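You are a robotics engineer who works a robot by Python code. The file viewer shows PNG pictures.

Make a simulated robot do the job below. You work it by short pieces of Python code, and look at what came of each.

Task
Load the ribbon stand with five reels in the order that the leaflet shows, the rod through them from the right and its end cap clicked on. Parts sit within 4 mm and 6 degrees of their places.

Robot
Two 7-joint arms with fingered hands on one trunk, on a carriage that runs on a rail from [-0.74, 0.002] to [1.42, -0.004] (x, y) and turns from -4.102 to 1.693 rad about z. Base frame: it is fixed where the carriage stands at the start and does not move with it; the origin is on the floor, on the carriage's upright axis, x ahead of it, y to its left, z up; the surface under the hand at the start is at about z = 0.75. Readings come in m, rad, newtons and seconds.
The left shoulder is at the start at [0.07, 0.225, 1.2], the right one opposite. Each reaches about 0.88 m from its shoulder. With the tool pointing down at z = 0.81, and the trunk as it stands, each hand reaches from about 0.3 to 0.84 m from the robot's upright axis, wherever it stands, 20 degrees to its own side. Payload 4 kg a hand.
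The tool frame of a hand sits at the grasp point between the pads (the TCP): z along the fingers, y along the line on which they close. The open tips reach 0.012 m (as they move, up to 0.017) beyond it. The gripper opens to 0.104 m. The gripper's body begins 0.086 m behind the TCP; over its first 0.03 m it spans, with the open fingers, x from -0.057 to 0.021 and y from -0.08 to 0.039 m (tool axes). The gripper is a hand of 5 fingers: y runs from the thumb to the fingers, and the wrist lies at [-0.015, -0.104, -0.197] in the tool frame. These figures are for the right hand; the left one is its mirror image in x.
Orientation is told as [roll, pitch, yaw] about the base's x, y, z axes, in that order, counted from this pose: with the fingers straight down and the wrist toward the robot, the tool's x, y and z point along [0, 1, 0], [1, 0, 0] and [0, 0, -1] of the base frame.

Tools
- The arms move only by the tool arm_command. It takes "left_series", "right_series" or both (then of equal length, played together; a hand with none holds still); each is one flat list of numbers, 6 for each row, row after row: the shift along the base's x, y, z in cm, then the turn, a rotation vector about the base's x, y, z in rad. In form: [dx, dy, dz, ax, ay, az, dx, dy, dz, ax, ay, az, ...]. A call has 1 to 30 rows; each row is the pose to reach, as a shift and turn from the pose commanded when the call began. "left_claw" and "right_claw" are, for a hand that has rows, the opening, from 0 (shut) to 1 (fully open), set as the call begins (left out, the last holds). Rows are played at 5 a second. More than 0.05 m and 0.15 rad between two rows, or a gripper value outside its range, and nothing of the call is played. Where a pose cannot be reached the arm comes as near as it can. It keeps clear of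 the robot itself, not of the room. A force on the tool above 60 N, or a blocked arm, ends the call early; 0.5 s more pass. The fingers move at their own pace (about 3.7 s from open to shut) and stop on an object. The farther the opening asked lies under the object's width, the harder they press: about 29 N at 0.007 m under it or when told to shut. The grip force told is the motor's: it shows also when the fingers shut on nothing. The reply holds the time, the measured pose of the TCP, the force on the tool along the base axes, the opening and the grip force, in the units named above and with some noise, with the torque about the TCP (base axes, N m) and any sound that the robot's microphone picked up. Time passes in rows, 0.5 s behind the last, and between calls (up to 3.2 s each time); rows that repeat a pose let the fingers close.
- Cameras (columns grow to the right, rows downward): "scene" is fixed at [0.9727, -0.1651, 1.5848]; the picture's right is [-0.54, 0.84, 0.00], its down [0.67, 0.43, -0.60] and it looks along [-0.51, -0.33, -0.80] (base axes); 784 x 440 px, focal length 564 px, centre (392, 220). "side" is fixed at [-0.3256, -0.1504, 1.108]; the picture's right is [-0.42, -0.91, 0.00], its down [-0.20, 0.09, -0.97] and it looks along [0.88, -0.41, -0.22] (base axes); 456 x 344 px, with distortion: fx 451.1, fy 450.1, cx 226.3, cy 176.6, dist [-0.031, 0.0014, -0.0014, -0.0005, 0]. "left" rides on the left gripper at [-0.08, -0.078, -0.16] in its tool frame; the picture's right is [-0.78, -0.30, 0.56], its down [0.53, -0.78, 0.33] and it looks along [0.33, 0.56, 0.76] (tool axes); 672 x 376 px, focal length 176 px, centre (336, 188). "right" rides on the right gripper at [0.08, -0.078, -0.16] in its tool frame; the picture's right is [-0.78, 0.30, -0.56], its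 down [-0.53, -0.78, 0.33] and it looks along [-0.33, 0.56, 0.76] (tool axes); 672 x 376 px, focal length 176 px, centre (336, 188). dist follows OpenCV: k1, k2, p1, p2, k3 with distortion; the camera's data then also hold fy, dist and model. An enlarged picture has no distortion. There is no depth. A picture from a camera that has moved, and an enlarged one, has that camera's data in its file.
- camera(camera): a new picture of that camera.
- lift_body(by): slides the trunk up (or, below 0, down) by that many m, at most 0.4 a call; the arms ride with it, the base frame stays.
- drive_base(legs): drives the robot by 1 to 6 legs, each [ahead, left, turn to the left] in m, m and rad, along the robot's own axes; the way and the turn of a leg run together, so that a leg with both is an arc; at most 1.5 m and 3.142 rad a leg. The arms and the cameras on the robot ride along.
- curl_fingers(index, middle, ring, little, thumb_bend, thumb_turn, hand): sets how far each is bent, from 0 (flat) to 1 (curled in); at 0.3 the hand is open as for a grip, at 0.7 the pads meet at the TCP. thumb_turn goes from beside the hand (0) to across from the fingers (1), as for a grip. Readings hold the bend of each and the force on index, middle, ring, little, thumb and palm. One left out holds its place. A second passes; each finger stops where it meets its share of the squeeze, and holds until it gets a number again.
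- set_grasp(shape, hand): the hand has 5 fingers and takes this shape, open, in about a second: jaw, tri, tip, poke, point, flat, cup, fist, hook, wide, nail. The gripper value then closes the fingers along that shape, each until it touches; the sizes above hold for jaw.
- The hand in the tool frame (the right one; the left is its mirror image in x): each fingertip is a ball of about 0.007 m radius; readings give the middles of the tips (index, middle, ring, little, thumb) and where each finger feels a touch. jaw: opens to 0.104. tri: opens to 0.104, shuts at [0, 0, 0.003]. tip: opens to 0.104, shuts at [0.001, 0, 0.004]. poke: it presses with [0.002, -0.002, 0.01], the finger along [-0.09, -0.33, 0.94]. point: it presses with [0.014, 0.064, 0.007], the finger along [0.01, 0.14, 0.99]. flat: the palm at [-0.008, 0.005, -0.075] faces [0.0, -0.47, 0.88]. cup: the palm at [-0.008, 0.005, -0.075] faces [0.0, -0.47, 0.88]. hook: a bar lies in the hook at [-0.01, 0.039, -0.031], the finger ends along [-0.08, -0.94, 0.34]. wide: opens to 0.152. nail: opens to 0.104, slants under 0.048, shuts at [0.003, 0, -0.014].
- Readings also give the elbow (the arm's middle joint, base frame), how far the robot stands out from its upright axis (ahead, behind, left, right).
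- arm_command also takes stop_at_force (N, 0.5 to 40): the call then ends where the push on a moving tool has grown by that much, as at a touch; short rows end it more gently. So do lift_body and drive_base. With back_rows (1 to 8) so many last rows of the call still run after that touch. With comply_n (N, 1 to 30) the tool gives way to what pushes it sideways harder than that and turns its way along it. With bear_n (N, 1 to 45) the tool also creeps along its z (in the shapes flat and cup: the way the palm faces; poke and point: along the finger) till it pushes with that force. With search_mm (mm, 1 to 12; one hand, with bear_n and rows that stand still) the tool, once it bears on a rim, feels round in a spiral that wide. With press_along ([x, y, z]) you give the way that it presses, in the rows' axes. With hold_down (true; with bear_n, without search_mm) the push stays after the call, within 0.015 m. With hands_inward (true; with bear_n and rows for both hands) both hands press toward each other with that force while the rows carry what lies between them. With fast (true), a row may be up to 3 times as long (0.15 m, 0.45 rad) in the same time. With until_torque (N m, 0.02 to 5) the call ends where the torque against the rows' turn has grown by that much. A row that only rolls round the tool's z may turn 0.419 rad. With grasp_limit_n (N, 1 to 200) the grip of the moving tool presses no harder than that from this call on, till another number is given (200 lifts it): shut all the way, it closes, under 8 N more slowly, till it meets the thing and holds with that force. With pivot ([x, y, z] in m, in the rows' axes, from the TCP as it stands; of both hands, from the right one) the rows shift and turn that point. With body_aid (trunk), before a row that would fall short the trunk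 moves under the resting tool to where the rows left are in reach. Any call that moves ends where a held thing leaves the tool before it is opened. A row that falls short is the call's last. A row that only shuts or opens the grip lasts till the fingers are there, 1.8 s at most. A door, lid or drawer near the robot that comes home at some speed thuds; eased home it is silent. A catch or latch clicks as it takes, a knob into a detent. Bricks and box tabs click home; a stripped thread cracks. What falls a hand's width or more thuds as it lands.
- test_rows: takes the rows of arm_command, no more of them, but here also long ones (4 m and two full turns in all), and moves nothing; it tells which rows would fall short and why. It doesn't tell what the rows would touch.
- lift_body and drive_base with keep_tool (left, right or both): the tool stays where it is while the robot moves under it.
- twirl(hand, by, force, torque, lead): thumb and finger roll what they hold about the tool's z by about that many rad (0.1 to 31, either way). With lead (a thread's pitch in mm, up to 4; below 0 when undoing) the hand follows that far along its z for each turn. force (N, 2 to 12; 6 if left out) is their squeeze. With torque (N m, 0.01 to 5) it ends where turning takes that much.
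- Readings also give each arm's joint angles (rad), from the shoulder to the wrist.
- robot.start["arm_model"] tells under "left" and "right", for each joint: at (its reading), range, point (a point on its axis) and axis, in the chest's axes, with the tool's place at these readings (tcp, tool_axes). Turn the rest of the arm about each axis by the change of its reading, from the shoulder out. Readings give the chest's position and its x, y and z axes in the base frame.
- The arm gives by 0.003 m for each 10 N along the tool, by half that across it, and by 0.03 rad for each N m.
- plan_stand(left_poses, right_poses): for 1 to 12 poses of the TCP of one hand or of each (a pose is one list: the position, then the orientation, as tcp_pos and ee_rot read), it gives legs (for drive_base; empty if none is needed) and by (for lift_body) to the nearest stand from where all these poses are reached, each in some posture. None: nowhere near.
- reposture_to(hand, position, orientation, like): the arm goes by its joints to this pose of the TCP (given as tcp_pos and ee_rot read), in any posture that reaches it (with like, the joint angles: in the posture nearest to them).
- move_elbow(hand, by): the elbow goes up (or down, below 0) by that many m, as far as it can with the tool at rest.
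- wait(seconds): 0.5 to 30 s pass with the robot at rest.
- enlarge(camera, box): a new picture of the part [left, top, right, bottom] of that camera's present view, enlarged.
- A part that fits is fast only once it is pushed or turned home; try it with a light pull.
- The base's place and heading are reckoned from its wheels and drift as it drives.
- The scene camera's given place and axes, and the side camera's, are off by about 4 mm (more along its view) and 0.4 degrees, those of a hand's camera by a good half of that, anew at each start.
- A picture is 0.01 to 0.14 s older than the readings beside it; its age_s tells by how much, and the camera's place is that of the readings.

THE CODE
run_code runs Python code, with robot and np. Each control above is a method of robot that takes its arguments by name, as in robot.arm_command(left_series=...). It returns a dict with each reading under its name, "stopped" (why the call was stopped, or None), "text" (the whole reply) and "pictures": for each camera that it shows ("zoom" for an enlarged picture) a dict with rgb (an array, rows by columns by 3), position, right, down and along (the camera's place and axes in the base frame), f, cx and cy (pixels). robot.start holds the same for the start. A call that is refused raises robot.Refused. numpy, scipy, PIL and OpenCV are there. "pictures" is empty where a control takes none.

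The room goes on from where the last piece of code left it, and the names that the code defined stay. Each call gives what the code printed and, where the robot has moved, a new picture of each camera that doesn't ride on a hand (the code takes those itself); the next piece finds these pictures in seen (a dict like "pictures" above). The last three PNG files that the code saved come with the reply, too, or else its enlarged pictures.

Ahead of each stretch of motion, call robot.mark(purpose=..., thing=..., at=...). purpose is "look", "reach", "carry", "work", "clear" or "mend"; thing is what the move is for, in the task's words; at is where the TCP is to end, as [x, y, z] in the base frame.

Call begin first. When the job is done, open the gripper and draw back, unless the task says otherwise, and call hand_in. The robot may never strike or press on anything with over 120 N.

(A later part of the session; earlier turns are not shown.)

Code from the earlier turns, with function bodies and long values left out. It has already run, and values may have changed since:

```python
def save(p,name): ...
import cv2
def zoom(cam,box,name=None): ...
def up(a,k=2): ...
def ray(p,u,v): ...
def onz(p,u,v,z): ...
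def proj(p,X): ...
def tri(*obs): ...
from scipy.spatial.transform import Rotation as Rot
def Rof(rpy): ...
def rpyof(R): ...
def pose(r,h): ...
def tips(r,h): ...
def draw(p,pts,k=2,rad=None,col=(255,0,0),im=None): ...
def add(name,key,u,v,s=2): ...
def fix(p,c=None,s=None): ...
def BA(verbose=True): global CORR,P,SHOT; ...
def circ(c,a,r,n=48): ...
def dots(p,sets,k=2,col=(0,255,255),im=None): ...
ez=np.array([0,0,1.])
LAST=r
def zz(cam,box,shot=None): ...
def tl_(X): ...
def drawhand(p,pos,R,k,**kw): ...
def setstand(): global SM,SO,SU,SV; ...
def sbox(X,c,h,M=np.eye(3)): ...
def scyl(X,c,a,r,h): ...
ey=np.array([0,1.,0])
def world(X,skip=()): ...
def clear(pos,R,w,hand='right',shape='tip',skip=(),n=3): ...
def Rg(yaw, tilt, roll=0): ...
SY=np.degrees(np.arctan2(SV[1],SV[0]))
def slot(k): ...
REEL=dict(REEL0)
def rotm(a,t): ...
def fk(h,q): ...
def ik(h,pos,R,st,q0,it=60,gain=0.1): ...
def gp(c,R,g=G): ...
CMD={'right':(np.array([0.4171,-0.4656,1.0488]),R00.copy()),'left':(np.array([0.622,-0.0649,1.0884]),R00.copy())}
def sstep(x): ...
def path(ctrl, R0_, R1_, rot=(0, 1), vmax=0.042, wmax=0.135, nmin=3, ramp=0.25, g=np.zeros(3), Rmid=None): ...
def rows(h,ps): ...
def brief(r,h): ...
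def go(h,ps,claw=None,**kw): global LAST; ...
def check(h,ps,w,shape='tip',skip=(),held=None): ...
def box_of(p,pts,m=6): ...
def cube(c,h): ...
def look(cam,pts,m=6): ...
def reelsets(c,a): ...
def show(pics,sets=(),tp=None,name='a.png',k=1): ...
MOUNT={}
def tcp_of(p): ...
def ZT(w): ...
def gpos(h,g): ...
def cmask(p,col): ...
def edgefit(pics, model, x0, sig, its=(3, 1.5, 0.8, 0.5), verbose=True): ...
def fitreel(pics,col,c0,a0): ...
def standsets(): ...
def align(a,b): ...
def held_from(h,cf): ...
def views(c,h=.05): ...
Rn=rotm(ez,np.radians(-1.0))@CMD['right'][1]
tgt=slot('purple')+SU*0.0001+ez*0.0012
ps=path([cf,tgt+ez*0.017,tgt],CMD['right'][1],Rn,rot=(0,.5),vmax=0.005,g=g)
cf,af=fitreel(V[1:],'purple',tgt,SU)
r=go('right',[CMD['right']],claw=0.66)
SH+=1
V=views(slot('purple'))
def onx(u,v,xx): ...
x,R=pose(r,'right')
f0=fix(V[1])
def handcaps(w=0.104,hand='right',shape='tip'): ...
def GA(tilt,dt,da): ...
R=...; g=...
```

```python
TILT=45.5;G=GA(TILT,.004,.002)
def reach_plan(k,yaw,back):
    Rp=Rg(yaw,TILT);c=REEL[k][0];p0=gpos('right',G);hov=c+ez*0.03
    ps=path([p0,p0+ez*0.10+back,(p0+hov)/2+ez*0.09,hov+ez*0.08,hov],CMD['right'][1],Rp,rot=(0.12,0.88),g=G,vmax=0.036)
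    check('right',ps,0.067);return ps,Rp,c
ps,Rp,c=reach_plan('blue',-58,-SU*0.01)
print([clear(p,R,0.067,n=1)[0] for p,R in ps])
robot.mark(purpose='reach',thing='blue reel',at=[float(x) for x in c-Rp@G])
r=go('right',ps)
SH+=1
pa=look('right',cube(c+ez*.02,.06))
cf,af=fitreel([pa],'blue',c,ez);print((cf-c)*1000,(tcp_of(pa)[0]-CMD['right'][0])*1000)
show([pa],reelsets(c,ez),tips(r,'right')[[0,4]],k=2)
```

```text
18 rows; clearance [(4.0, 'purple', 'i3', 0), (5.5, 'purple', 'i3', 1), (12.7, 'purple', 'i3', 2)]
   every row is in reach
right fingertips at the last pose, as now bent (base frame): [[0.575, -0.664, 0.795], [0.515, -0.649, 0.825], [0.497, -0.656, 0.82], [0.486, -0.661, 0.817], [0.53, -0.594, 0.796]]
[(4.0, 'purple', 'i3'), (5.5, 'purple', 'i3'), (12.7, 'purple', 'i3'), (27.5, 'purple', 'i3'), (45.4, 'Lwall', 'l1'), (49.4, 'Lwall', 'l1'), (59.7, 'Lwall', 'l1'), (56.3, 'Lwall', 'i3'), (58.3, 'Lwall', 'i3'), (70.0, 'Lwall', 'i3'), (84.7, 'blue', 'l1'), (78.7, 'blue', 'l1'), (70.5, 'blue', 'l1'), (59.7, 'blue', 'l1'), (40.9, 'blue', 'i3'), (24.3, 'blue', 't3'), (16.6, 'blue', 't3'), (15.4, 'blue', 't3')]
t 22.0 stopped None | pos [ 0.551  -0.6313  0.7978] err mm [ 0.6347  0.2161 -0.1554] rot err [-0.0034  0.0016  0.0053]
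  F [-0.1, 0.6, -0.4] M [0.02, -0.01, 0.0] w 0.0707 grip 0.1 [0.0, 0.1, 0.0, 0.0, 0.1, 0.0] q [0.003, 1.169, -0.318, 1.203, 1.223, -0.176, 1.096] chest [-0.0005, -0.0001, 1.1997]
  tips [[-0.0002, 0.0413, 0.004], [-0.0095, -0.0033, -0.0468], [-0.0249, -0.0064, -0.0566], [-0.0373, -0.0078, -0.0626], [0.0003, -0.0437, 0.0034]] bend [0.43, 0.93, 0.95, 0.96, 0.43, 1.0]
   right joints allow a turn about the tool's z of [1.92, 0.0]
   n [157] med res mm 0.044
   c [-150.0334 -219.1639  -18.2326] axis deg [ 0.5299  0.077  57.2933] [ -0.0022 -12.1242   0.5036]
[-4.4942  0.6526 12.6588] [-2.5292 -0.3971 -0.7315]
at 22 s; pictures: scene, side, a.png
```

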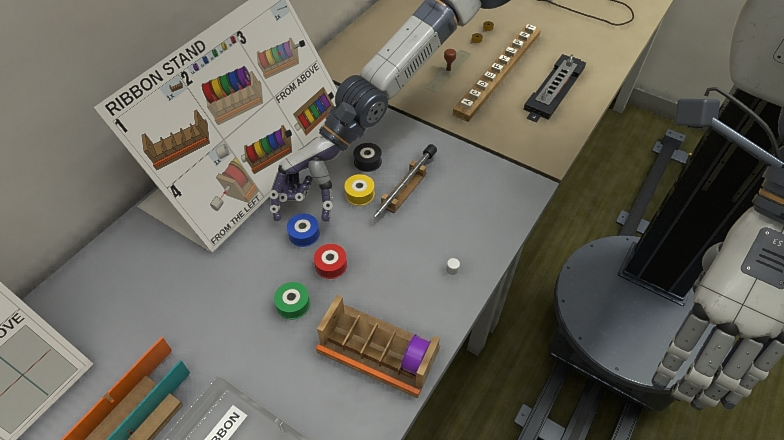

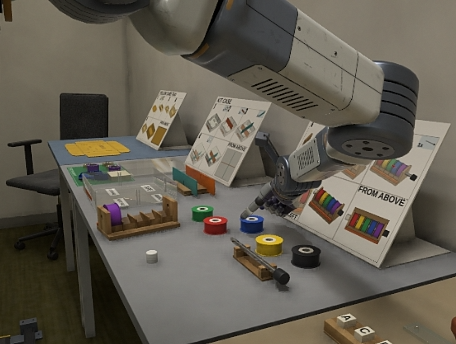

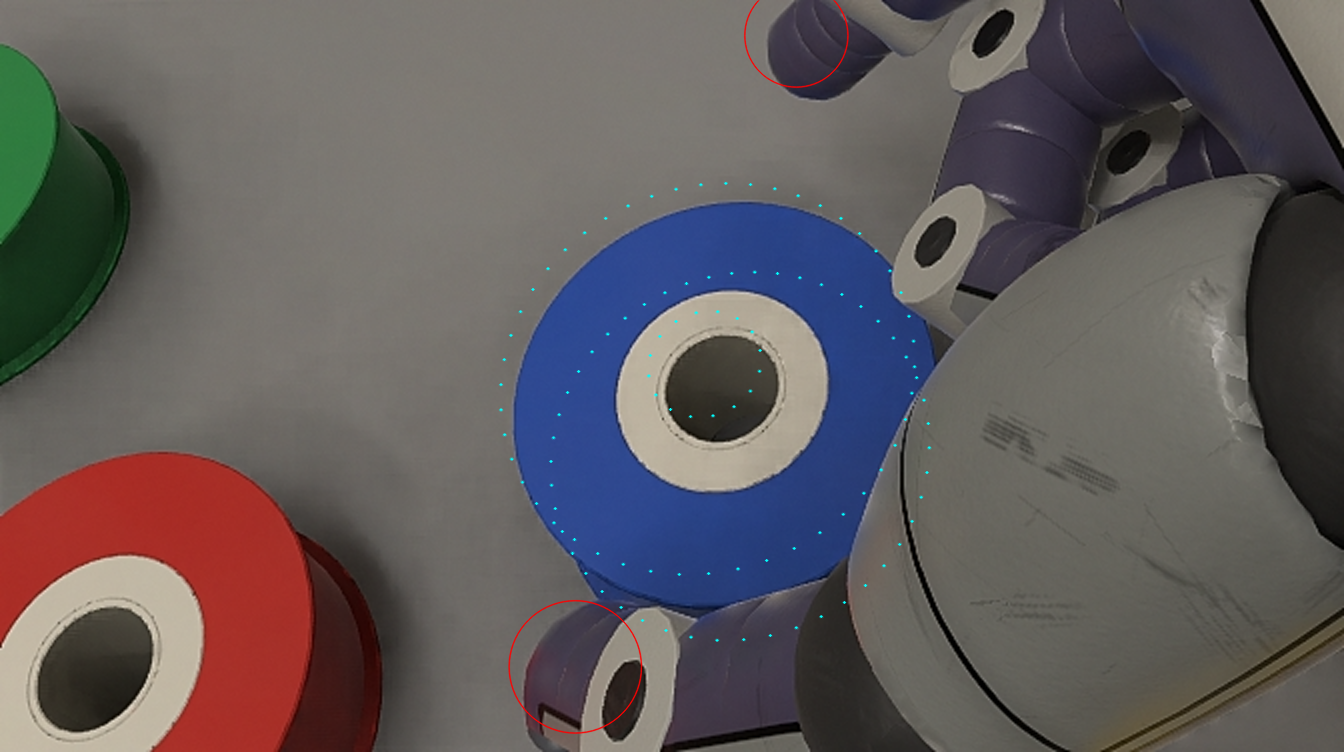

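```python
print({k:v for k,v in pa.items() if k!='rgb'})
pa=look('right',cube(c+ez*.02,.06));pb=look('scene',cube(c+ez*.02,.06));pc=look('side',cube(c+ez*.02,.06))
print({k:v for k,v in pa.items() if k!='rgb'})
x,R=tcp_of(pa);print((x-CMD['right'][0])*1000,Rot.from_matrix(R@CMD['right'][1].T).as_rotvec())
show([pb,pc],reelsets(c,ez),tips(r,'right')[[0,4]],k=2)
```

```text
{'position': array([ 0.4586, -0.5953,  0.9665]), 'right': array([-0.6392, -0.752 , -0.1608]), 'down': array([-0.5309,  0.5828, -0.6152]), 'along': array([ 0.5564, -0.3079, -0.7718]), 'f': 797.9, 'cx': 372.2, 'cy': -0.0, 'age_s': 0.031, 'cam': 'right', 'shot': 7}
{'position': array([ 0.4586, -0.5953,  0.9665]), 'right': array([-0.6392, -0.752 , -0.1608]), 'down': array([-0.5309,  0.5828, -0.6152]), 'along': array([ 0.5564, -0.3079, -0.7718]), 'f': 797.9, 'cx': 372.2, 'cy': -0.0, 'age_s': 0.031, 'cam': 'right', 'shot': 7}
[-2.5292 -0.3971 -0.7315] [-0.0015 -0.0002  0.0049]
at 22 s; pictures: a.png
```

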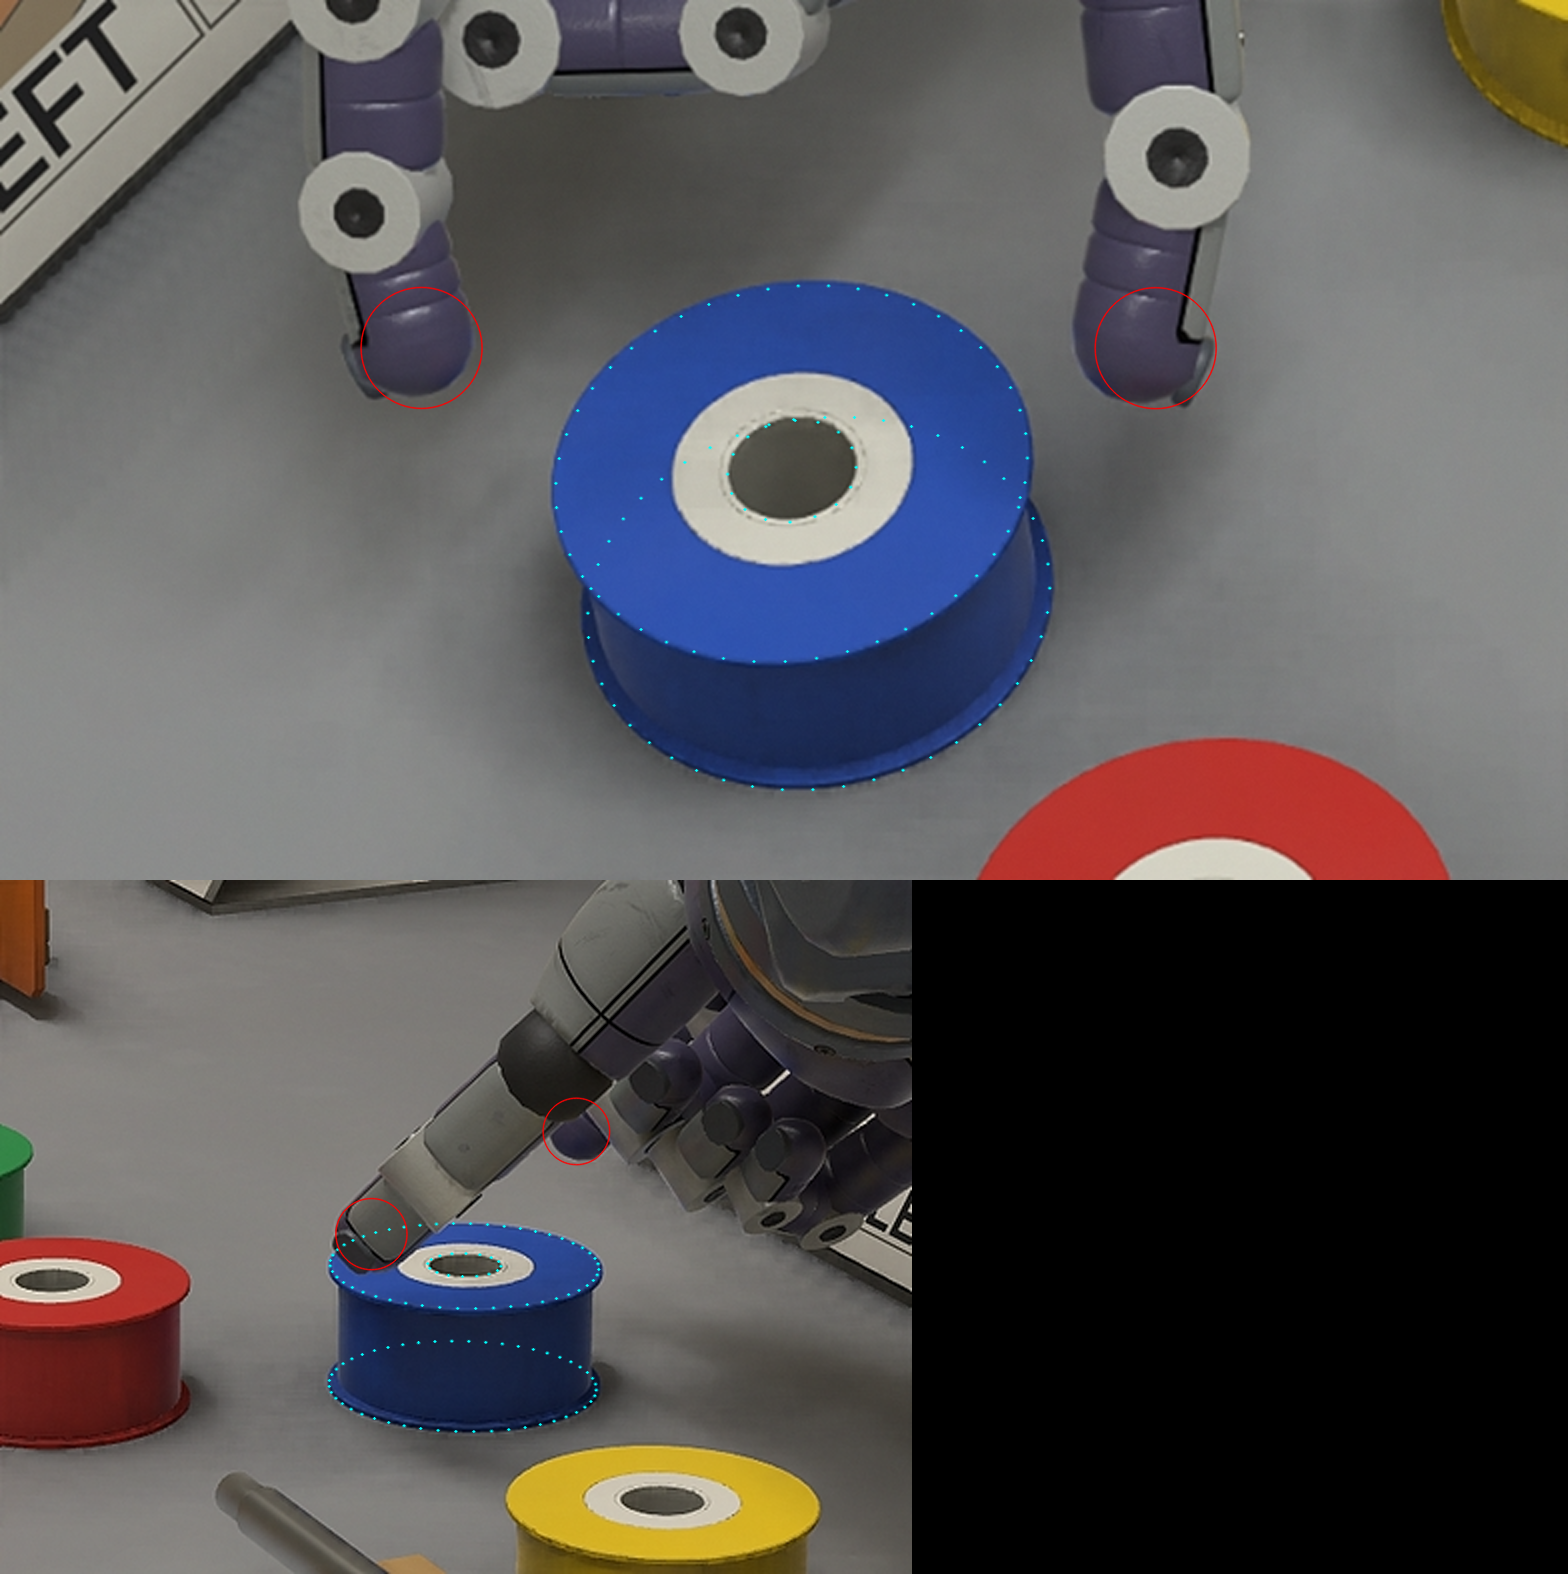

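```python
def repose(p):
    if p['cam'] in('left','right'):
        x,R=pose(LAST,p['cam']);t,Mt=MOUNT[p['cam']];p['position']=x+R@t;p['right'],p['down'],p['along']=(R@Mt).T
    return p
def zz(cam,box,shot=None): return repose(dict(zoom(cam,box),cam=cam,shot=0))
def grasp(k,Rp,c):
    global SH
    ps=path([gpos('right',G),c+ez*0.012,c],Rp,Rp,vmax=0.011,g=G)
    r=go('right',ps)
    if r['stopped'] or max(r['right_finger forces'])>3: print('CONTACT');return False
    r=go('right',[CMD['right']],claw=0.0,grasp_limit_n=16)
    return 0.044<r['right_width']<0.057 and r['right_finger forces'][0]>6
ok=grasp('blue',Rp,c);print(ok)
pa=look('right',cube(c,.05));pb=look('scene',cube(c+ez*.01,.05))
show([pa,pb],reelsets(c,ez),tips(LAST,'right')[[0,4]],k=1)
```

```text
t 23.4 stopped None | pos [ 0.5499 -0.6319  0.7682] err mm [-0.4653 -0.3839  0.2446] rot err [-0.0017  0.0026  0.0033]
  F [0.2, 0.3, -0.1] M [-0.04, -0.01, 0.01] w 0.0707 grip 0.1 [0.0, 0.1, 0.0, 0.0, 0.0, 0.0] q [0.103, 1.138, -0.476, 1.103, 1.489, -0.101, 0.846] chest [0.0001, 0.0005, 1.1999]
  tips [[-0.0002, 0.0413, 0.004], [-0.0095, -0.0033, -0.0468], [-0.0249, -0.0064, -0.0566], [-0.0373, -0.0078, -0.0626], [0.0003, -0.0437, 0.0034]] bend [0.43, 0.93, 0.95, 0.96, 0.43, 1.0]
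   right joints allow a turn about the tool's z of [0.0, 0.0]
t 25.2 stopped None | pos [ 0.5499 -0.632   0.7681] err mm [-0.4653 -0.4839  0.1446] rot err [-0.0017  0.0026  0.0033]
  F [0.4, -0.2, -0.1] M [-0.01, -0.01, 0.01] w 0.0468 grip 16.0 [14.5, 0.0, 0.1, 0.0, 14.6, 0.0] q [0.103, 1.138, -0.476, 1.103, 1.485, -0.101, 0.846] chest [0.0001, 0.0004, 1.1999]
  tips [[-0.0009, 0.0303, 0.0042], [-0.0092, -0.0038, -0.0528], [-0.0249, -0.0064, -0.06], [-0.0359, -0.0072, -0.0665], [0.0, -0.0338, 0.0034]] bend [0.52, 0.97, 0.98, 0.99, 0.52, 1.0]
   left_mean force [-0.02, -0.07, -0.04]
   right_mean force [0.04, 0.06, -0.08]
   right_touch [[0.0003, 0.0259, 0.0041], None, None, None, [0.0003, -0.0288, 0.0034]]
   right joints allow a turn about the tool's z of [0.0, 0.0]
True
at 25 s; pictures: scene, side, a.png
```

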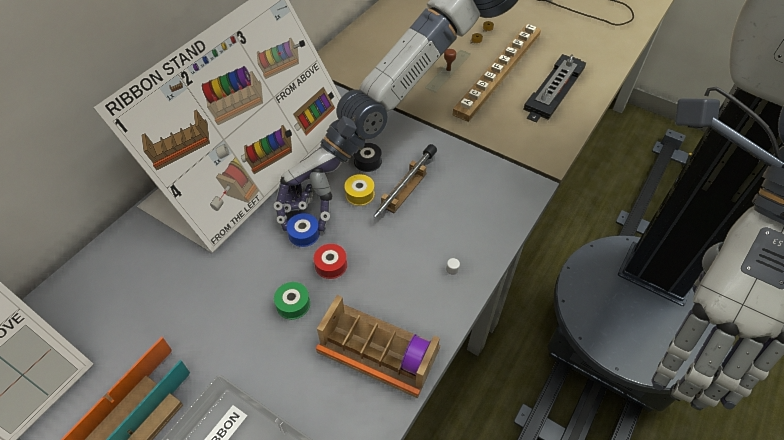

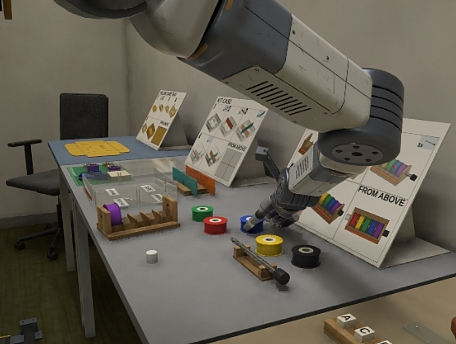

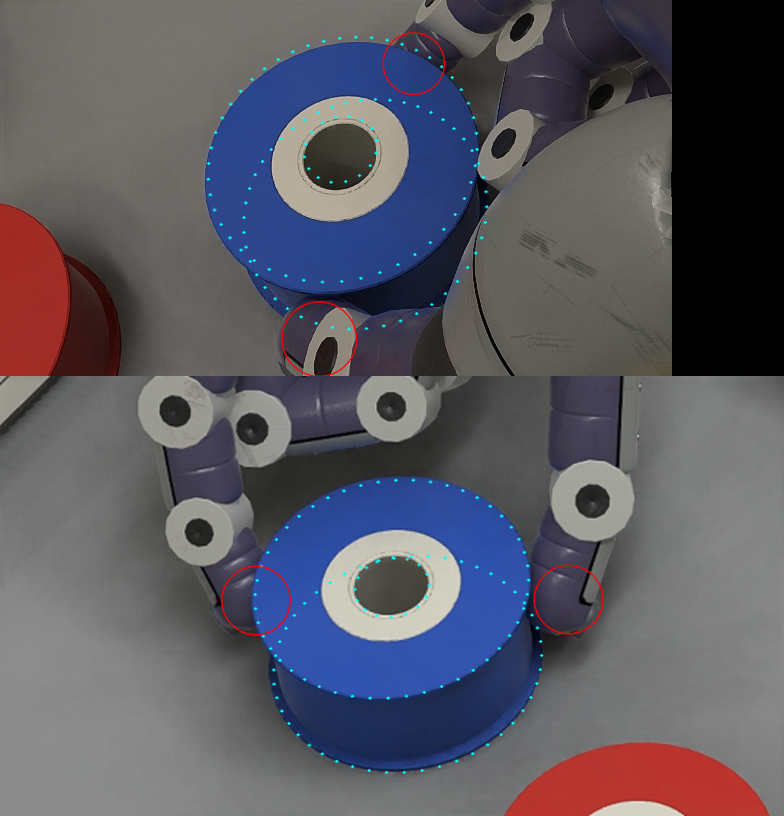

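```python
def fitreel(pics,col,c0,a0,its=(3,1.5,1,.6)):
    e1=np.cross(a0,[0.3,0.5,0.81]);e1/=np.linalg.norm(e1);e2=np.cross(a0,e1)
    def un(x): a=a0+e1*x[3]+e2*x[4];return c0+x[:3],a/np.linalg.norm(a)
    t=np.linspace(0,2*np.pi,90,endpoint=False);vis={}
    hp,hR=pose(LAST,'right');pts,rad,nm=handcaps(max(LAST['right_width'],0.052));pts=hp+pts@hR.T;keep=~np.isin(nm,['cam','stalk']);pts=pts[keep];rad=rad[keep]
    def visible(X,cam):
        d=cam-X;L=np.linalg.norm(d,axis=1);d/=L[:,None];ok=np.ones(len(X),bool)
        for s in np.arange(.002,.15,.002): ok&=np.min(list(world(X+d*s,skip=(col,'table')).values()),0)>0.0005
        v=pts[None]-X[:,None];al=np.clip((v*d[:,None]).sum(2),0,L[:,None]);ok&=(np.linalg.norm(v-al[...,None]*d[:,None],axis=2)-rad).min(1)>0
        return ok
    def model(x,cam):
        c,a=un(x);s=np.sign((cam-c0)@a0);b1=e1-a*(e1@a);b1/=np.linalg.norm(b1);b2=np.cross(a,b1)
        rr=np.outer(np.cos(t),b1)+np.outer(np.sin(t),b2);T=np.cross(a,rr);Rr=.0273;hh=.013
        front=((cam-c)@rr.T)>Rr
        X=np.vstack([c+s*a*hh+rr*Rr,c-s*a*hh+rr*Rr,c+s*a*hh+rr*(.0145+x[5])])
        key=tuple(np.round(cam,3))
        if key not in vis: vis[key]=visible(X,cam)
        return X,np.vstack([T,T,T]),np.r_[~front,front,np.ones(90,bool)]&vis[key]
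    fp=[(fix(p),cv2.GaussianBlur(cmask(p,col).astype(np.float32),(0,0),1.2)) for p in pics]
    x=edgefit(fp,model,np.zeros(6),np.array([.005]*3+[.1,.1,.001]),its=its)
    c,a=un(x);print('   c',(c-SO)@SM*1000,'axis deg',np.degrees(a@SM),x[5:]*1000);return c,a
def carry(k,Rp,hz=0.032):
    global SH,V
    tc=LAST['right_touch'];g=G.copy();g[1]=(tc[0][1]+tc[4][1])/2;a=Rp.T@ez
    Rq=Rg(SY,TILT-90);REEL.pop(k,None)
    p0=gpos('right',g);hov=slot(k)+ez*hz-SU*0.001
    ps=path([p0,p0+ez*0.12,(p0+hov)/2+ez*0.11,hov+ez*0.085-SU*.012,hov+ez*0.05-SU*.003,hov],Rp,Rq,rot=(0.05,0.78),g=g,vmax=0.03,ramp=0.22)
    check('right',ps,0.05,held=np.vstack(reelsets(g,a)))
    t=robot.test_rows(right_series=rows('right',ps))['text']
    if not t.startswith('every row'): return None
    robot.mark(purpose='carry',thing=k+' reel',at=[float(x) for x in slot(k)-Rq@g])
    r=go('right',ps)
    V=views(hov,.055)
    fitreel(V[:1],k,hov,SU)
    cf,af=fitreel(V[1:],k,hov,SU)
    show(V,reelsets(cf,af)+standsets(),k=1)
    return cf,af
res=carry('blue',Rp)
```

```text
24 rows; clearance [(6.4, 'table', 'l1', 0), (12.5, 'table', 'l1', 1), (18.6, 'purple', 't3', 23)]
  held [(1, 'table'), (7, 'table'), (21, 'table'), (26, 'red'), (38, 'red'), (52, 'red'), (62, 'red'), (69, 'red'), (74, 'red'), (67, 'Lwall'), (60, 'Lwall'), (56, 'Lwall'), (54, 'Lwall'), (54, 'Lwall'), (55, 'Lwall'), (59, 'Lwall'), (65, 'Lwall'), (63, 'purple'), (47, 'purple'), (23, 'purple'), (8, 'purple'), (6, 'purple'), (6, 'purple'), (6, 'purple')]
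   every row is in reach
right fingertips at the last pose, as now bent (base frame): [[0.699, -0.355, 0.831], [0.66, -0.326, 0.877], [0.658, -0.332, 0.893], [0.659, -0.336, 0.905], [0.635, -0.362, 0.831]]
t 30.4 stopped None | pos [ 0.668  -0.3555  0.8334] err mm [-0.3048  0.2961  0.5038] rot err [ 0.0058 -0.0002 -0.0004]
  F [-0.1, 0.0, -0.9] M [0.02, 0.01, 0.01] w 0.0464 grip 15.8 [14.7, 0.1, 0.0, 0.1, 14.8, 0.0] q [0.778, 0.639, -0.97, 1.436, 0.019, -1.272, 0.379] chest [-0.0002, -0.0006, 1.2004]
  tips [[-0.0009, 0.0303, 0.0042], [-0.0093, -0.0028, -0.0581], [-0.0263, -0.0052, -0.0654], [-0.0366, -0.0048, -0.0711], [-0.0011, -0.033, 0.0031]] bend [0.52, 1.0, 1.0, 1.0, 0.52, 1.0]
   right_touch [[-0.0004, 0.0257, 0.0034], None, None, None, [-0.0001, -0.0284, 0.0027]]
   right joints allow a turn about the tool's z of [1.745, -1.92]
   n [95] med res mm 0.058
   c [-0.6353 31.436  33.0559] axis deg [-0.4935 57.2877 -0.8291] [-0.3468]
   n [25, 83, 0] med res mm 0.072
   c [ 0.4267 28.4942 31.5786] axis deg [-0.0478 57.2931 -0.5564] [0.3699]
at 30 s; pictures: scene, side, a.png
```

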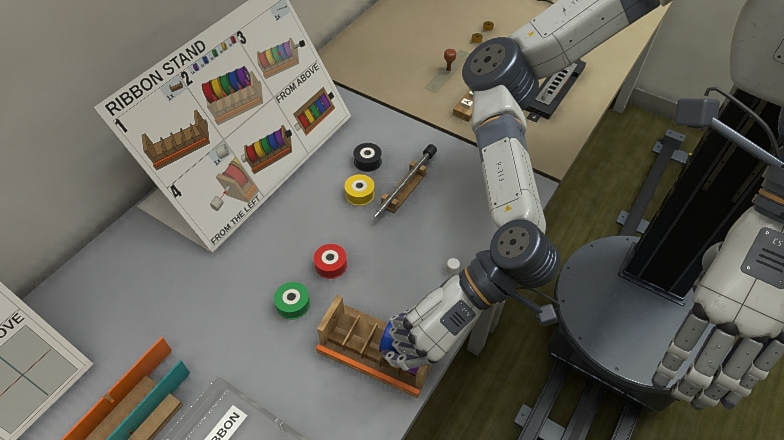

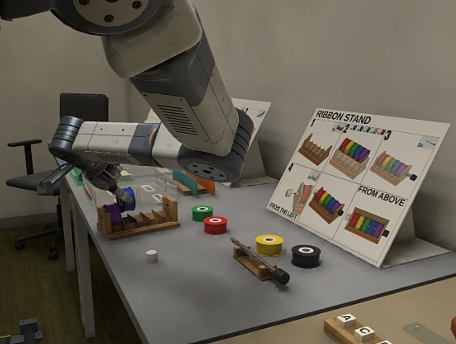

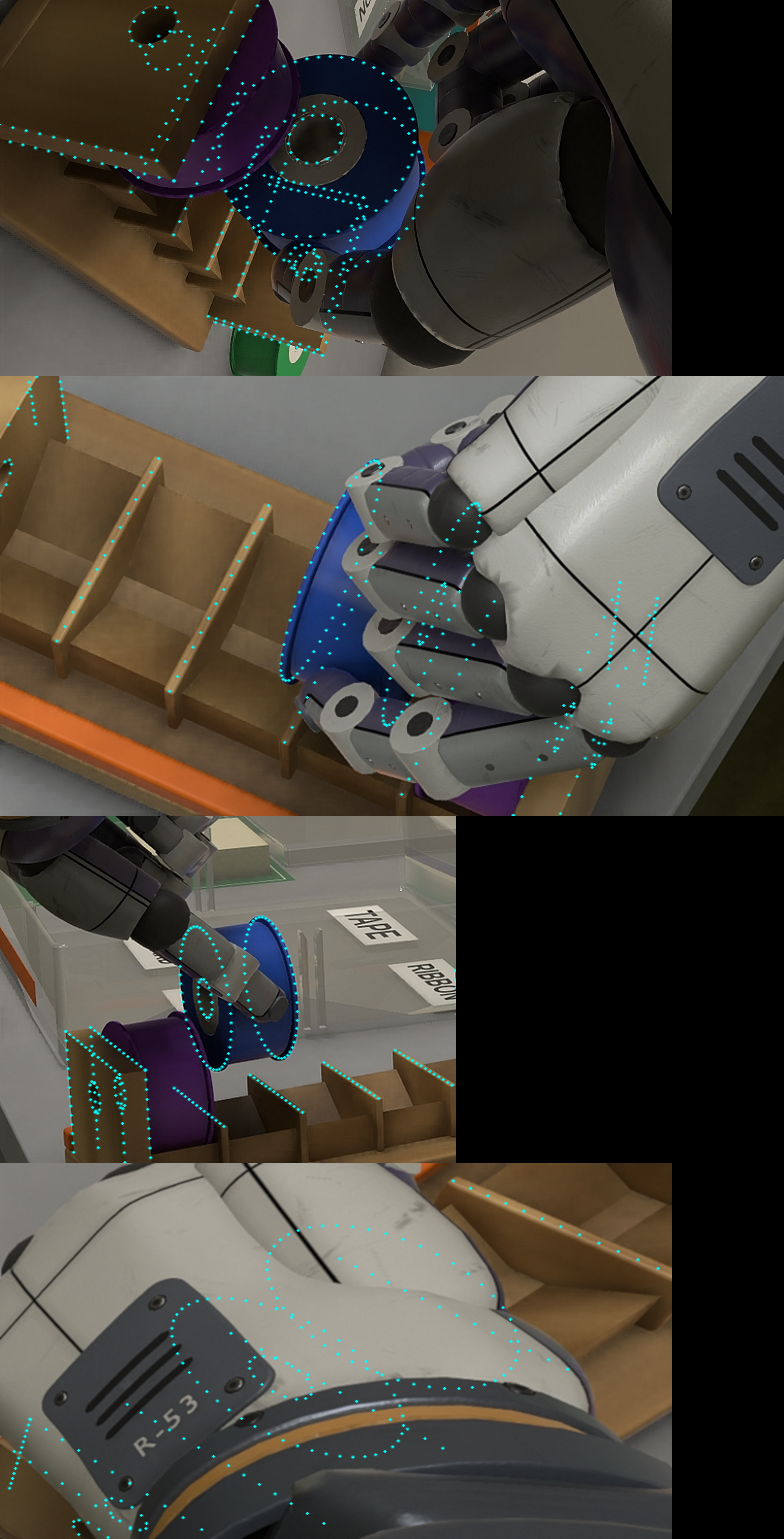

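```python
def lower(k,cf,af,hz=0.0025,du=0):
    global V
    g=held_from('right',cf);Rn=align(af,SU)@CMD['right'][1]
    tgt=slot(k)+ez*hz+SU*du;h=cf[2]-tgt[2]
    ps=path([cf,tgt+ez*h,tgt+ez*h*.9,tgt+ez*h*.5,tgt],CMD['right'][1],Rn,rot=(0,.4),vmax=0.005,g=g)
    print(clear(*ps[-1],0.05))
    r=go('right',ps,stop_at_force=4)
    V=views(tgt,.05)[:3]
    cf,af=fitreel(V[1:],k,tgt,SU,its=(2,1,.6))
    show(V,reelsets(cf,af),k=1);return cf,af
cf,af=lower('blue',*res)
```

```text
[(3.7, 'purple', 't3'), (9.9, 'Rwall', 'i1'), (12.5, 'div', 't3')]
t 32.6 stopped None | pos [ 0.6682 -0.3524  0.8039] err mm [0.6366 1.0398 0.0216] rot err [0.0028 0.0014 0.0004]
  F [-0.6, 0.9, -0.7] M [0.01, 0.05, -0.02] w 0.0464 grip 15.5 [14.8, 0.1, 0.0, 0.1, 14.8, 0.0] q [0.75, 0.609, -0.979, 1.372, -0.012, -1.22, 0.41] chest [-0.0002, -0.0005, 1.2004]
  tips [[-0.0009, 0.0303, 0.0042], [-0.0093, -0.0028, -0.0581], [-0.0263, -0.0052, -0.0654], [-0.0366, -0.0048, -0.0711], [-0.0011, -0.033, 0.0031]] bend [0.52, 1.0, 1.0, 1.0, 0.52, 1.0]
   right_touch [[-0.0003, 0.0257, 0.0036], None, None, None, [0.0003, -0.0276, 0.0039]]
   right joints allow a turn about the tool's z of [1.571, -1.745]
   n [30, 44] med res mm 0.063
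   c [ 1.0573 30.9357  2.5386] axis deg [-0.2734 57.2949  0.1531] [0.9081]
at 33 s; pictures: scene, side, a.png
```

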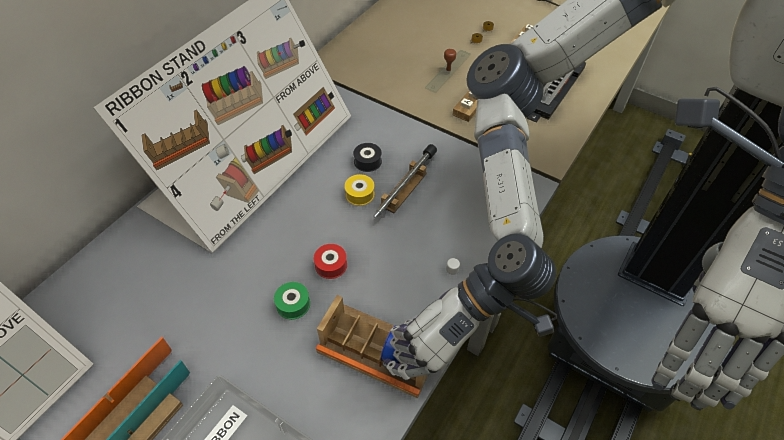

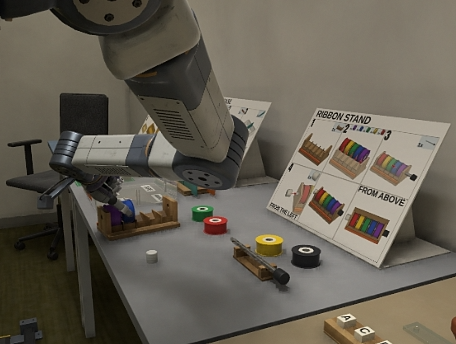

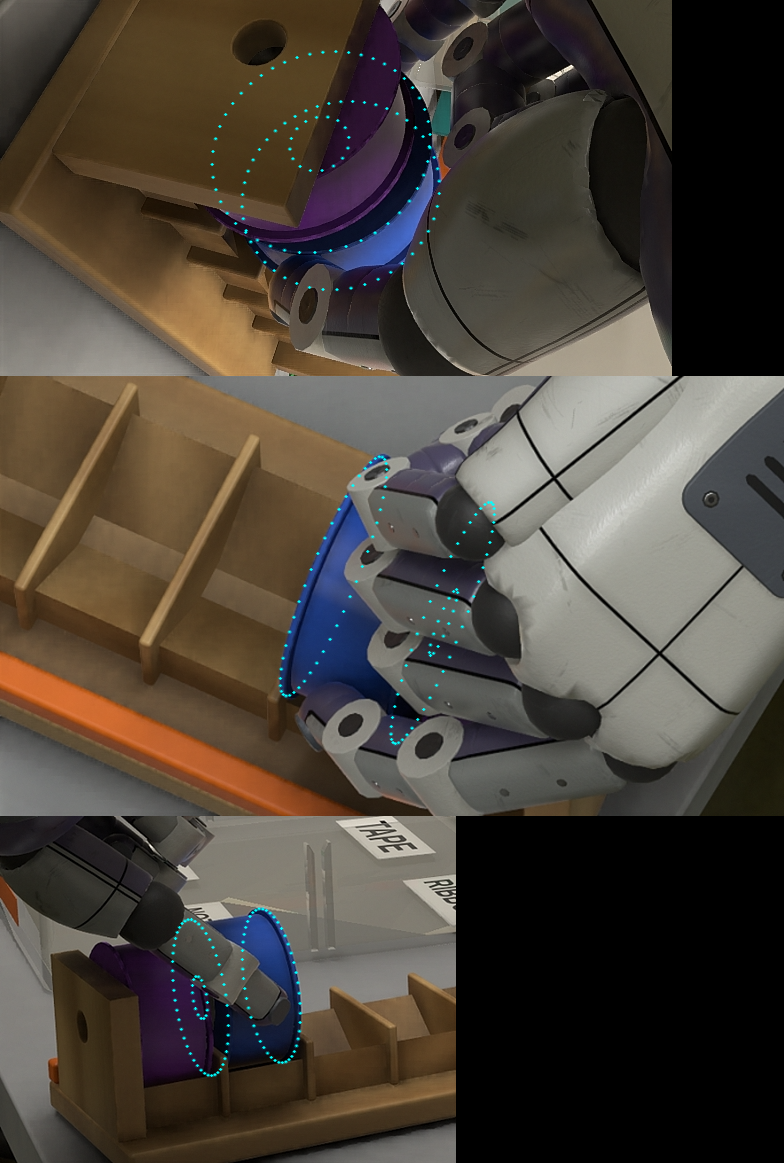

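```python
def release(k):
    robot.mark(purpose='clear',thing=k+' reel',at=[float(x) for x in CMD['right'][0]])
    r=go('right',[CMD['right']],claw=0.66);REEL[k]=(slot(k),SU);return r
r=release('blue')
ps,Rp,c=reach_plan('green',-42,SU*0.0)
print(clear(c-Rp@G,Rp,0.07))
if r['right_width']>0.062 and robot.test_rows(right_series=rows('right',ps+[(c-Rp@G,Rp)]))['text'].startswith('every'):
    robot.mark(purpose='reach',thing='green reel',at=[float(x) for x in c-Rp@G])
    r=go('right',ps)
    pa=look('right',cube(c+ez*.02,.06));pb=look('scene',cube(c+ez*.02,.06));pc=look('scene',cube(SO,.1))
    show([pa,pb,pc],reelsets(c,ez),tips(r,'right')[[0,4]],k=1)
```

```text
t 34.0 stopped None | pos [ 0.6683 -0.3524  0.804 ] err mm [0.7366 1.0398 0.1216] rot err [0.0028 0.0014 0.0004]
  F [0.4, 1.2, -0.8] M [0.0, 0.0, 0.02] w 0.0707 grip 0.1 [0.0, 0.0, 0.1, 0.1, 0.0, 0.0] q [0.75, 0.609, -0.979, 1.372, -0.014, -1.22, 0.41] chest [-0.0002, -0.0005, 1.2004]
  tips [[0.0001, 0.0411, 0.0041], [-0.0089, -0.0038, -0.0478], [-0.0251, -0.0072, -0.0577], [-0.0371, -0.0085, -0.0628], [0.0, -0.0433, 0.0035]] bend [0.43, 0.93, 0.97, 0.97, 0.42, 1.0]
   left_mean force [-0.12, -0.17, 0.04]
   right_mean force [-0.2, -0.16, -0.23]
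   right joints allow a turn about the tool's z of [1.571, -1.745]
21 rows; clearance [(4.6, 'purple', 'm2', 0), (7.7, 'blue', 't3', 1), (15.4, 'green', 't3', 20)]
   every row is in reach
right fingertips at the last pose, as now bent (base frame): [[0.707, -0.584, 0.795], [0.644, -0.587, 0.825], [0.63, -0.598, 0.821], [0.622, -0.606, 0.817], [0.644, -0.529, 0.796]]
[(1.7, 'green', 'm2'), (5.3, 'table', 'l1'), (15.3, 'red', 't2')]
t 38.4 stopped None | pos [ 0.6748 -0.5606  0.7982] err mm [ 0.3362 -1.0733  0.296 ] rot err [-0.0043 -0.0016  0.    ]
  F [0.7, 0.2, -0.2] M [0.02, 0.0, 0.02] w 0.0707 grip 0.1 [0.0, 0.0, 0.0, 0.0, 0.0, 0.1] q [0.559, 0.754, -0.176, 0.731, 1.477, -0.593, 0.113] chest [-0.0002, -0.0006, 1.2005]
  tips [[0.0001, 0.0411, 0.0041], [-0.009, -0.003, -0.0471], [-0.0257, -0.0067, -0.0561], [-0.0361, -0.0074, -0.0613], [0.0, -0.0433, 0.0035]] bend [0.43, 0.93, 0.95, 0.96, 0.42, 1.0]
   right joints allow a turn about the tool's z of [0.0, 0.0]
at 38 s; pictures: scene, side, a.png
```

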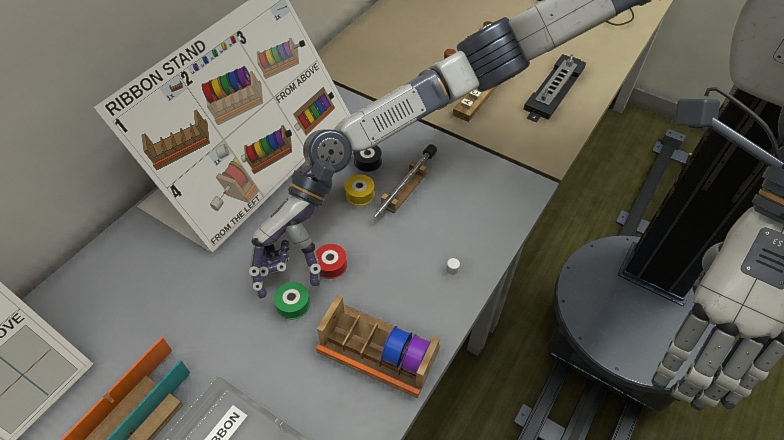

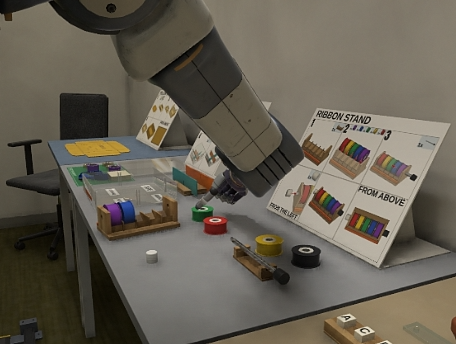

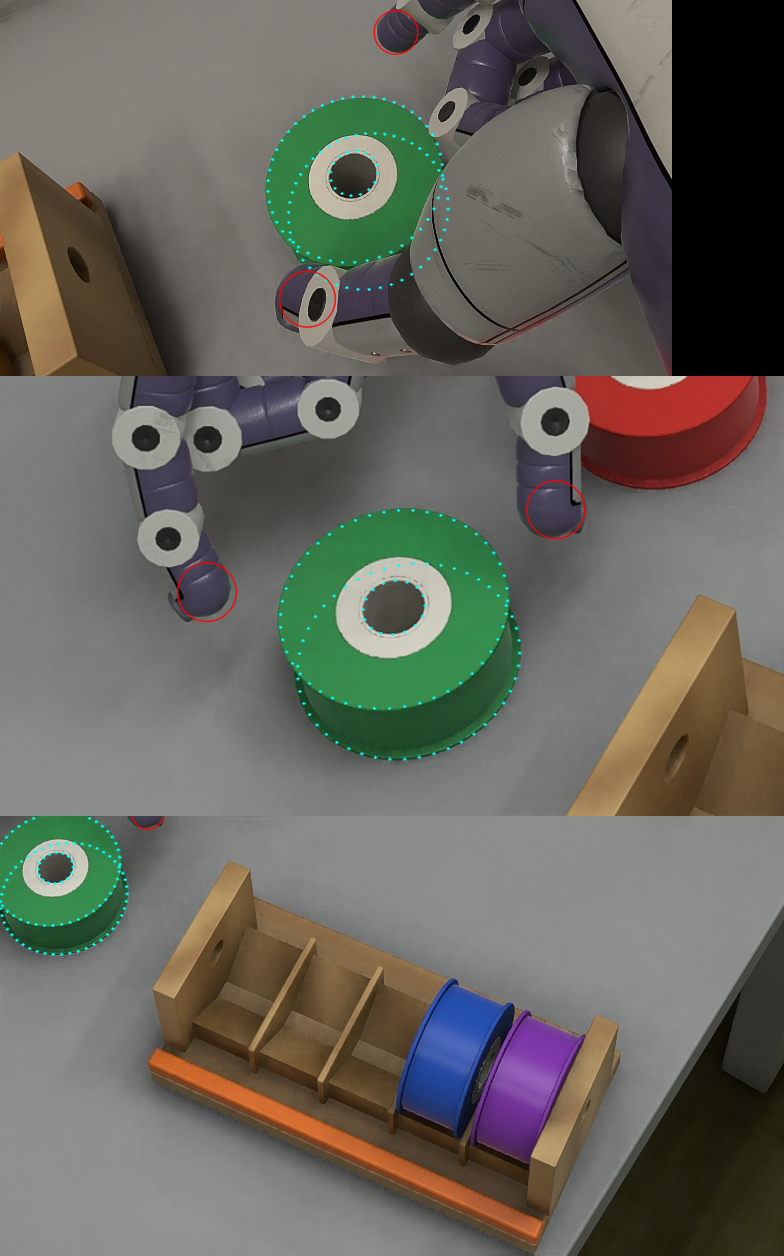

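```python
def carry(k,Rp,hz=0.027,up=0.12):
    global SH,V
    tc=LAST['right_touch'];g=G.copy();g[1]=(tc[0][1]+tc[4][1])/2+0.0005;a=Rp.T@ez;g=g-a*0.001
    Rq=Rg(SY,TILT-90);REEL.pop(k,None)
    p0=gpos('right',g);hov=slot(k)+ez*hz
    ps=path([p0,p0+ez*up,(p0+hov)/2+ez*0.11,hov+ez*0.085-SU*.012,hov+ez*0.05-SU*.003,hov],Rp,Rq,rot=(0.05,0.78),g=g,vmax=0.03,ramp=0.22)
    check('right',ps,0.05,held=np.vstack(reelsets(g,a)))
    t=robot.test_rows(right_series=rows('right',ps))['text']
    H=np.vstack(reelsets(g,a));dm=min(d.min() for p,R in ps[3:-5] for d in world(p+H@R.T).values())
    if not t.startswith('every row') or dm<0.012: print('NOT MOVED',dm);return None
    robot.mark(purpose='carry',thing=k+' reel',at=[float(x) for x in slot(k)-Rq@g])
    r=go('right',ps)
    V=[look(cam,cube(hov,.055)) for cam in('right','scene','side')]
    fitreel(V[:1],k,hov,SU)
    cf,af=fitreel(V[1:],k,hov,SU)
    show(V,reelsets(cf,af)+standsets(),k=1)
    return cf,af
if grasp('green',Rp,c): res=carry('green',Rp,up=0.14)
```

```text
t 39.7 stopped None | pos [ 0.6753 -0.5601  0.7676] err mm [ 0.8362 -0.5733 -0.304 ] rot err [-0.0043 -0.0016  0.    ]
  F [0.1, 0.1, -0.1] M [0.0, 0.01, 0.01] w 0.0707 grip 0.0 [0.0, 0.1, 0.0, 0.1, 0.0, 0.0] q [0.611, 0.688, -0.129, 0.569, 1.541, -0.59, -0.086] chest [-0.0003, -0.0006, 1.2005]
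  tips [[0.0001, 0.0411, 0.0041], [-0.009, -0.003, -0.0471], [-0.0257, -0.0067, -0.0561], [-0.0361, -0.0074, -0.0613], [0.0, -0.0433, 0.0035]] bend [0.43, 0.93, 0.95, 0.96, 0.42, 1.0]
   right joints allow a turn about the tool's z of [0.0, 0.0]
t 41.5 stopped None | pos [ 0.6754 -0.56    0.7676] err mm [ 0.9362 -0.4733 -0.304 ] rot err [-0.0043 -0.0016  0.    ]
  F [0.6, 0.1, -0.7] M [0.0, -0.01, 0.02] w 0.0479 grip 16.1 [14.3, 0.0, 0.0, 0.0, 14.8, 0.0] q [0.611, 0.688, -0.131, 0.571, 1.541, -0.59, -0.086] chest [-0.0002, -0.0005, 1.2005]
  tips [[0.0005, 0.0301, 0.0042], [-0.0089, -0.0028, -0.0526], [-0.0252, -0.0068, -0.0617], [-0.0357, -0.008, -0.0666], [-0.0001, -0.0342, 0.0028]] bend [0.52, 0.97, 0.99, 1.0, 0.52, 1.0]
   left_mean force [0.11, -0.11, 0.03]
   right_mean force [-0.09, 0.08, -0.11]
   right_touch [[0.001, 0.0257, 0.0035], None, None, None, [0.0002, -0.0286, 0.0033]]
   right joints allow a turn about the tool's z of [0.0, 0.0]
22 rows; clearance [(6.5, 'table', 'l1', 0), (13.7, 'table', 'l1', 1), (14.8, 'blue', 't3', 21)]
  held [(0, 'table'), (7, 'table'), (23, 'table'), (44, 'Lwall'), (38, 'Lwall'), (38, 'Lwall'), (40, 'Lwall'), (43, 'Lwall'), (46, 'Lwall'), (48, 'Lwall'), (49, 'Lwall'), (50, 'Lwall'), (52, 'Lwall'), (53, 'Lwall'), (55, 'Lwall'), (54, 'blue'), (43, 'blue'), (23, 'blue'), (8, 'blue'), (6, 'blue'), (5, 'blue'), (5, 'blue')]
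   every row is in reach
right fingertips at the last pose, as now bent (base frame): [[0.702, -0.383, 0.825], [0.665, -0.354, 0.872], [0.662, -0.361, 0.889], [0.661, -0.365, 0.9], [0.638, -0.391, 0.826]]
t 46.3 stopped None | pos [ 0.6709 -0.3841  0.827 ] err mm [-0.7666  0.505  -0.8962] rot err [ 0.0028 -0.0006 -0.0014]
  F [0.6, -0.1, 0.0] M [-0.01, 0.02, -0.02] w 0.0475 grip 16.0 [14.2, 0.1, 0.0, 0.1, 14.8, 0.1] q [0.791, 0.682, -0.99, 1.396, 0.049, -1.206, 0.384] chest [-0.0001, -0.0005, 1.2002]
  tips [[0.0005, 0.0301, 0.0042], [-0.0092, -0.002, -0.0589], [-0.0248, -0.0039, -0.0656], [-0.0372, -0.0053, -0.0714], [-0.0001, -0.0342, 0.0028]] bend [0.52, 1.0, 1.0, 1.0, 0.52, 1.0]
   right_touch [[0.0017, 0.0257, 0.0038], None, None, None, [-0.0006, -0.029, 0.0033]]
   right joints allow a turn about the tool's z of [1.745, -1.745]
   n [76] med res mm 0.077
   c [-2.191   3.3029 27.0743] axis deg [-0.2945 57.2626 -1.9263] [-0.4289]
   n [25, 52] med res mm 0.056
   c [ 0.0255 -0.1704 26.1992] axis deg [ 0.1707 57.2926 -0.5754] [0.5976]
at 46 s; pictures: scene, side, a.png
```

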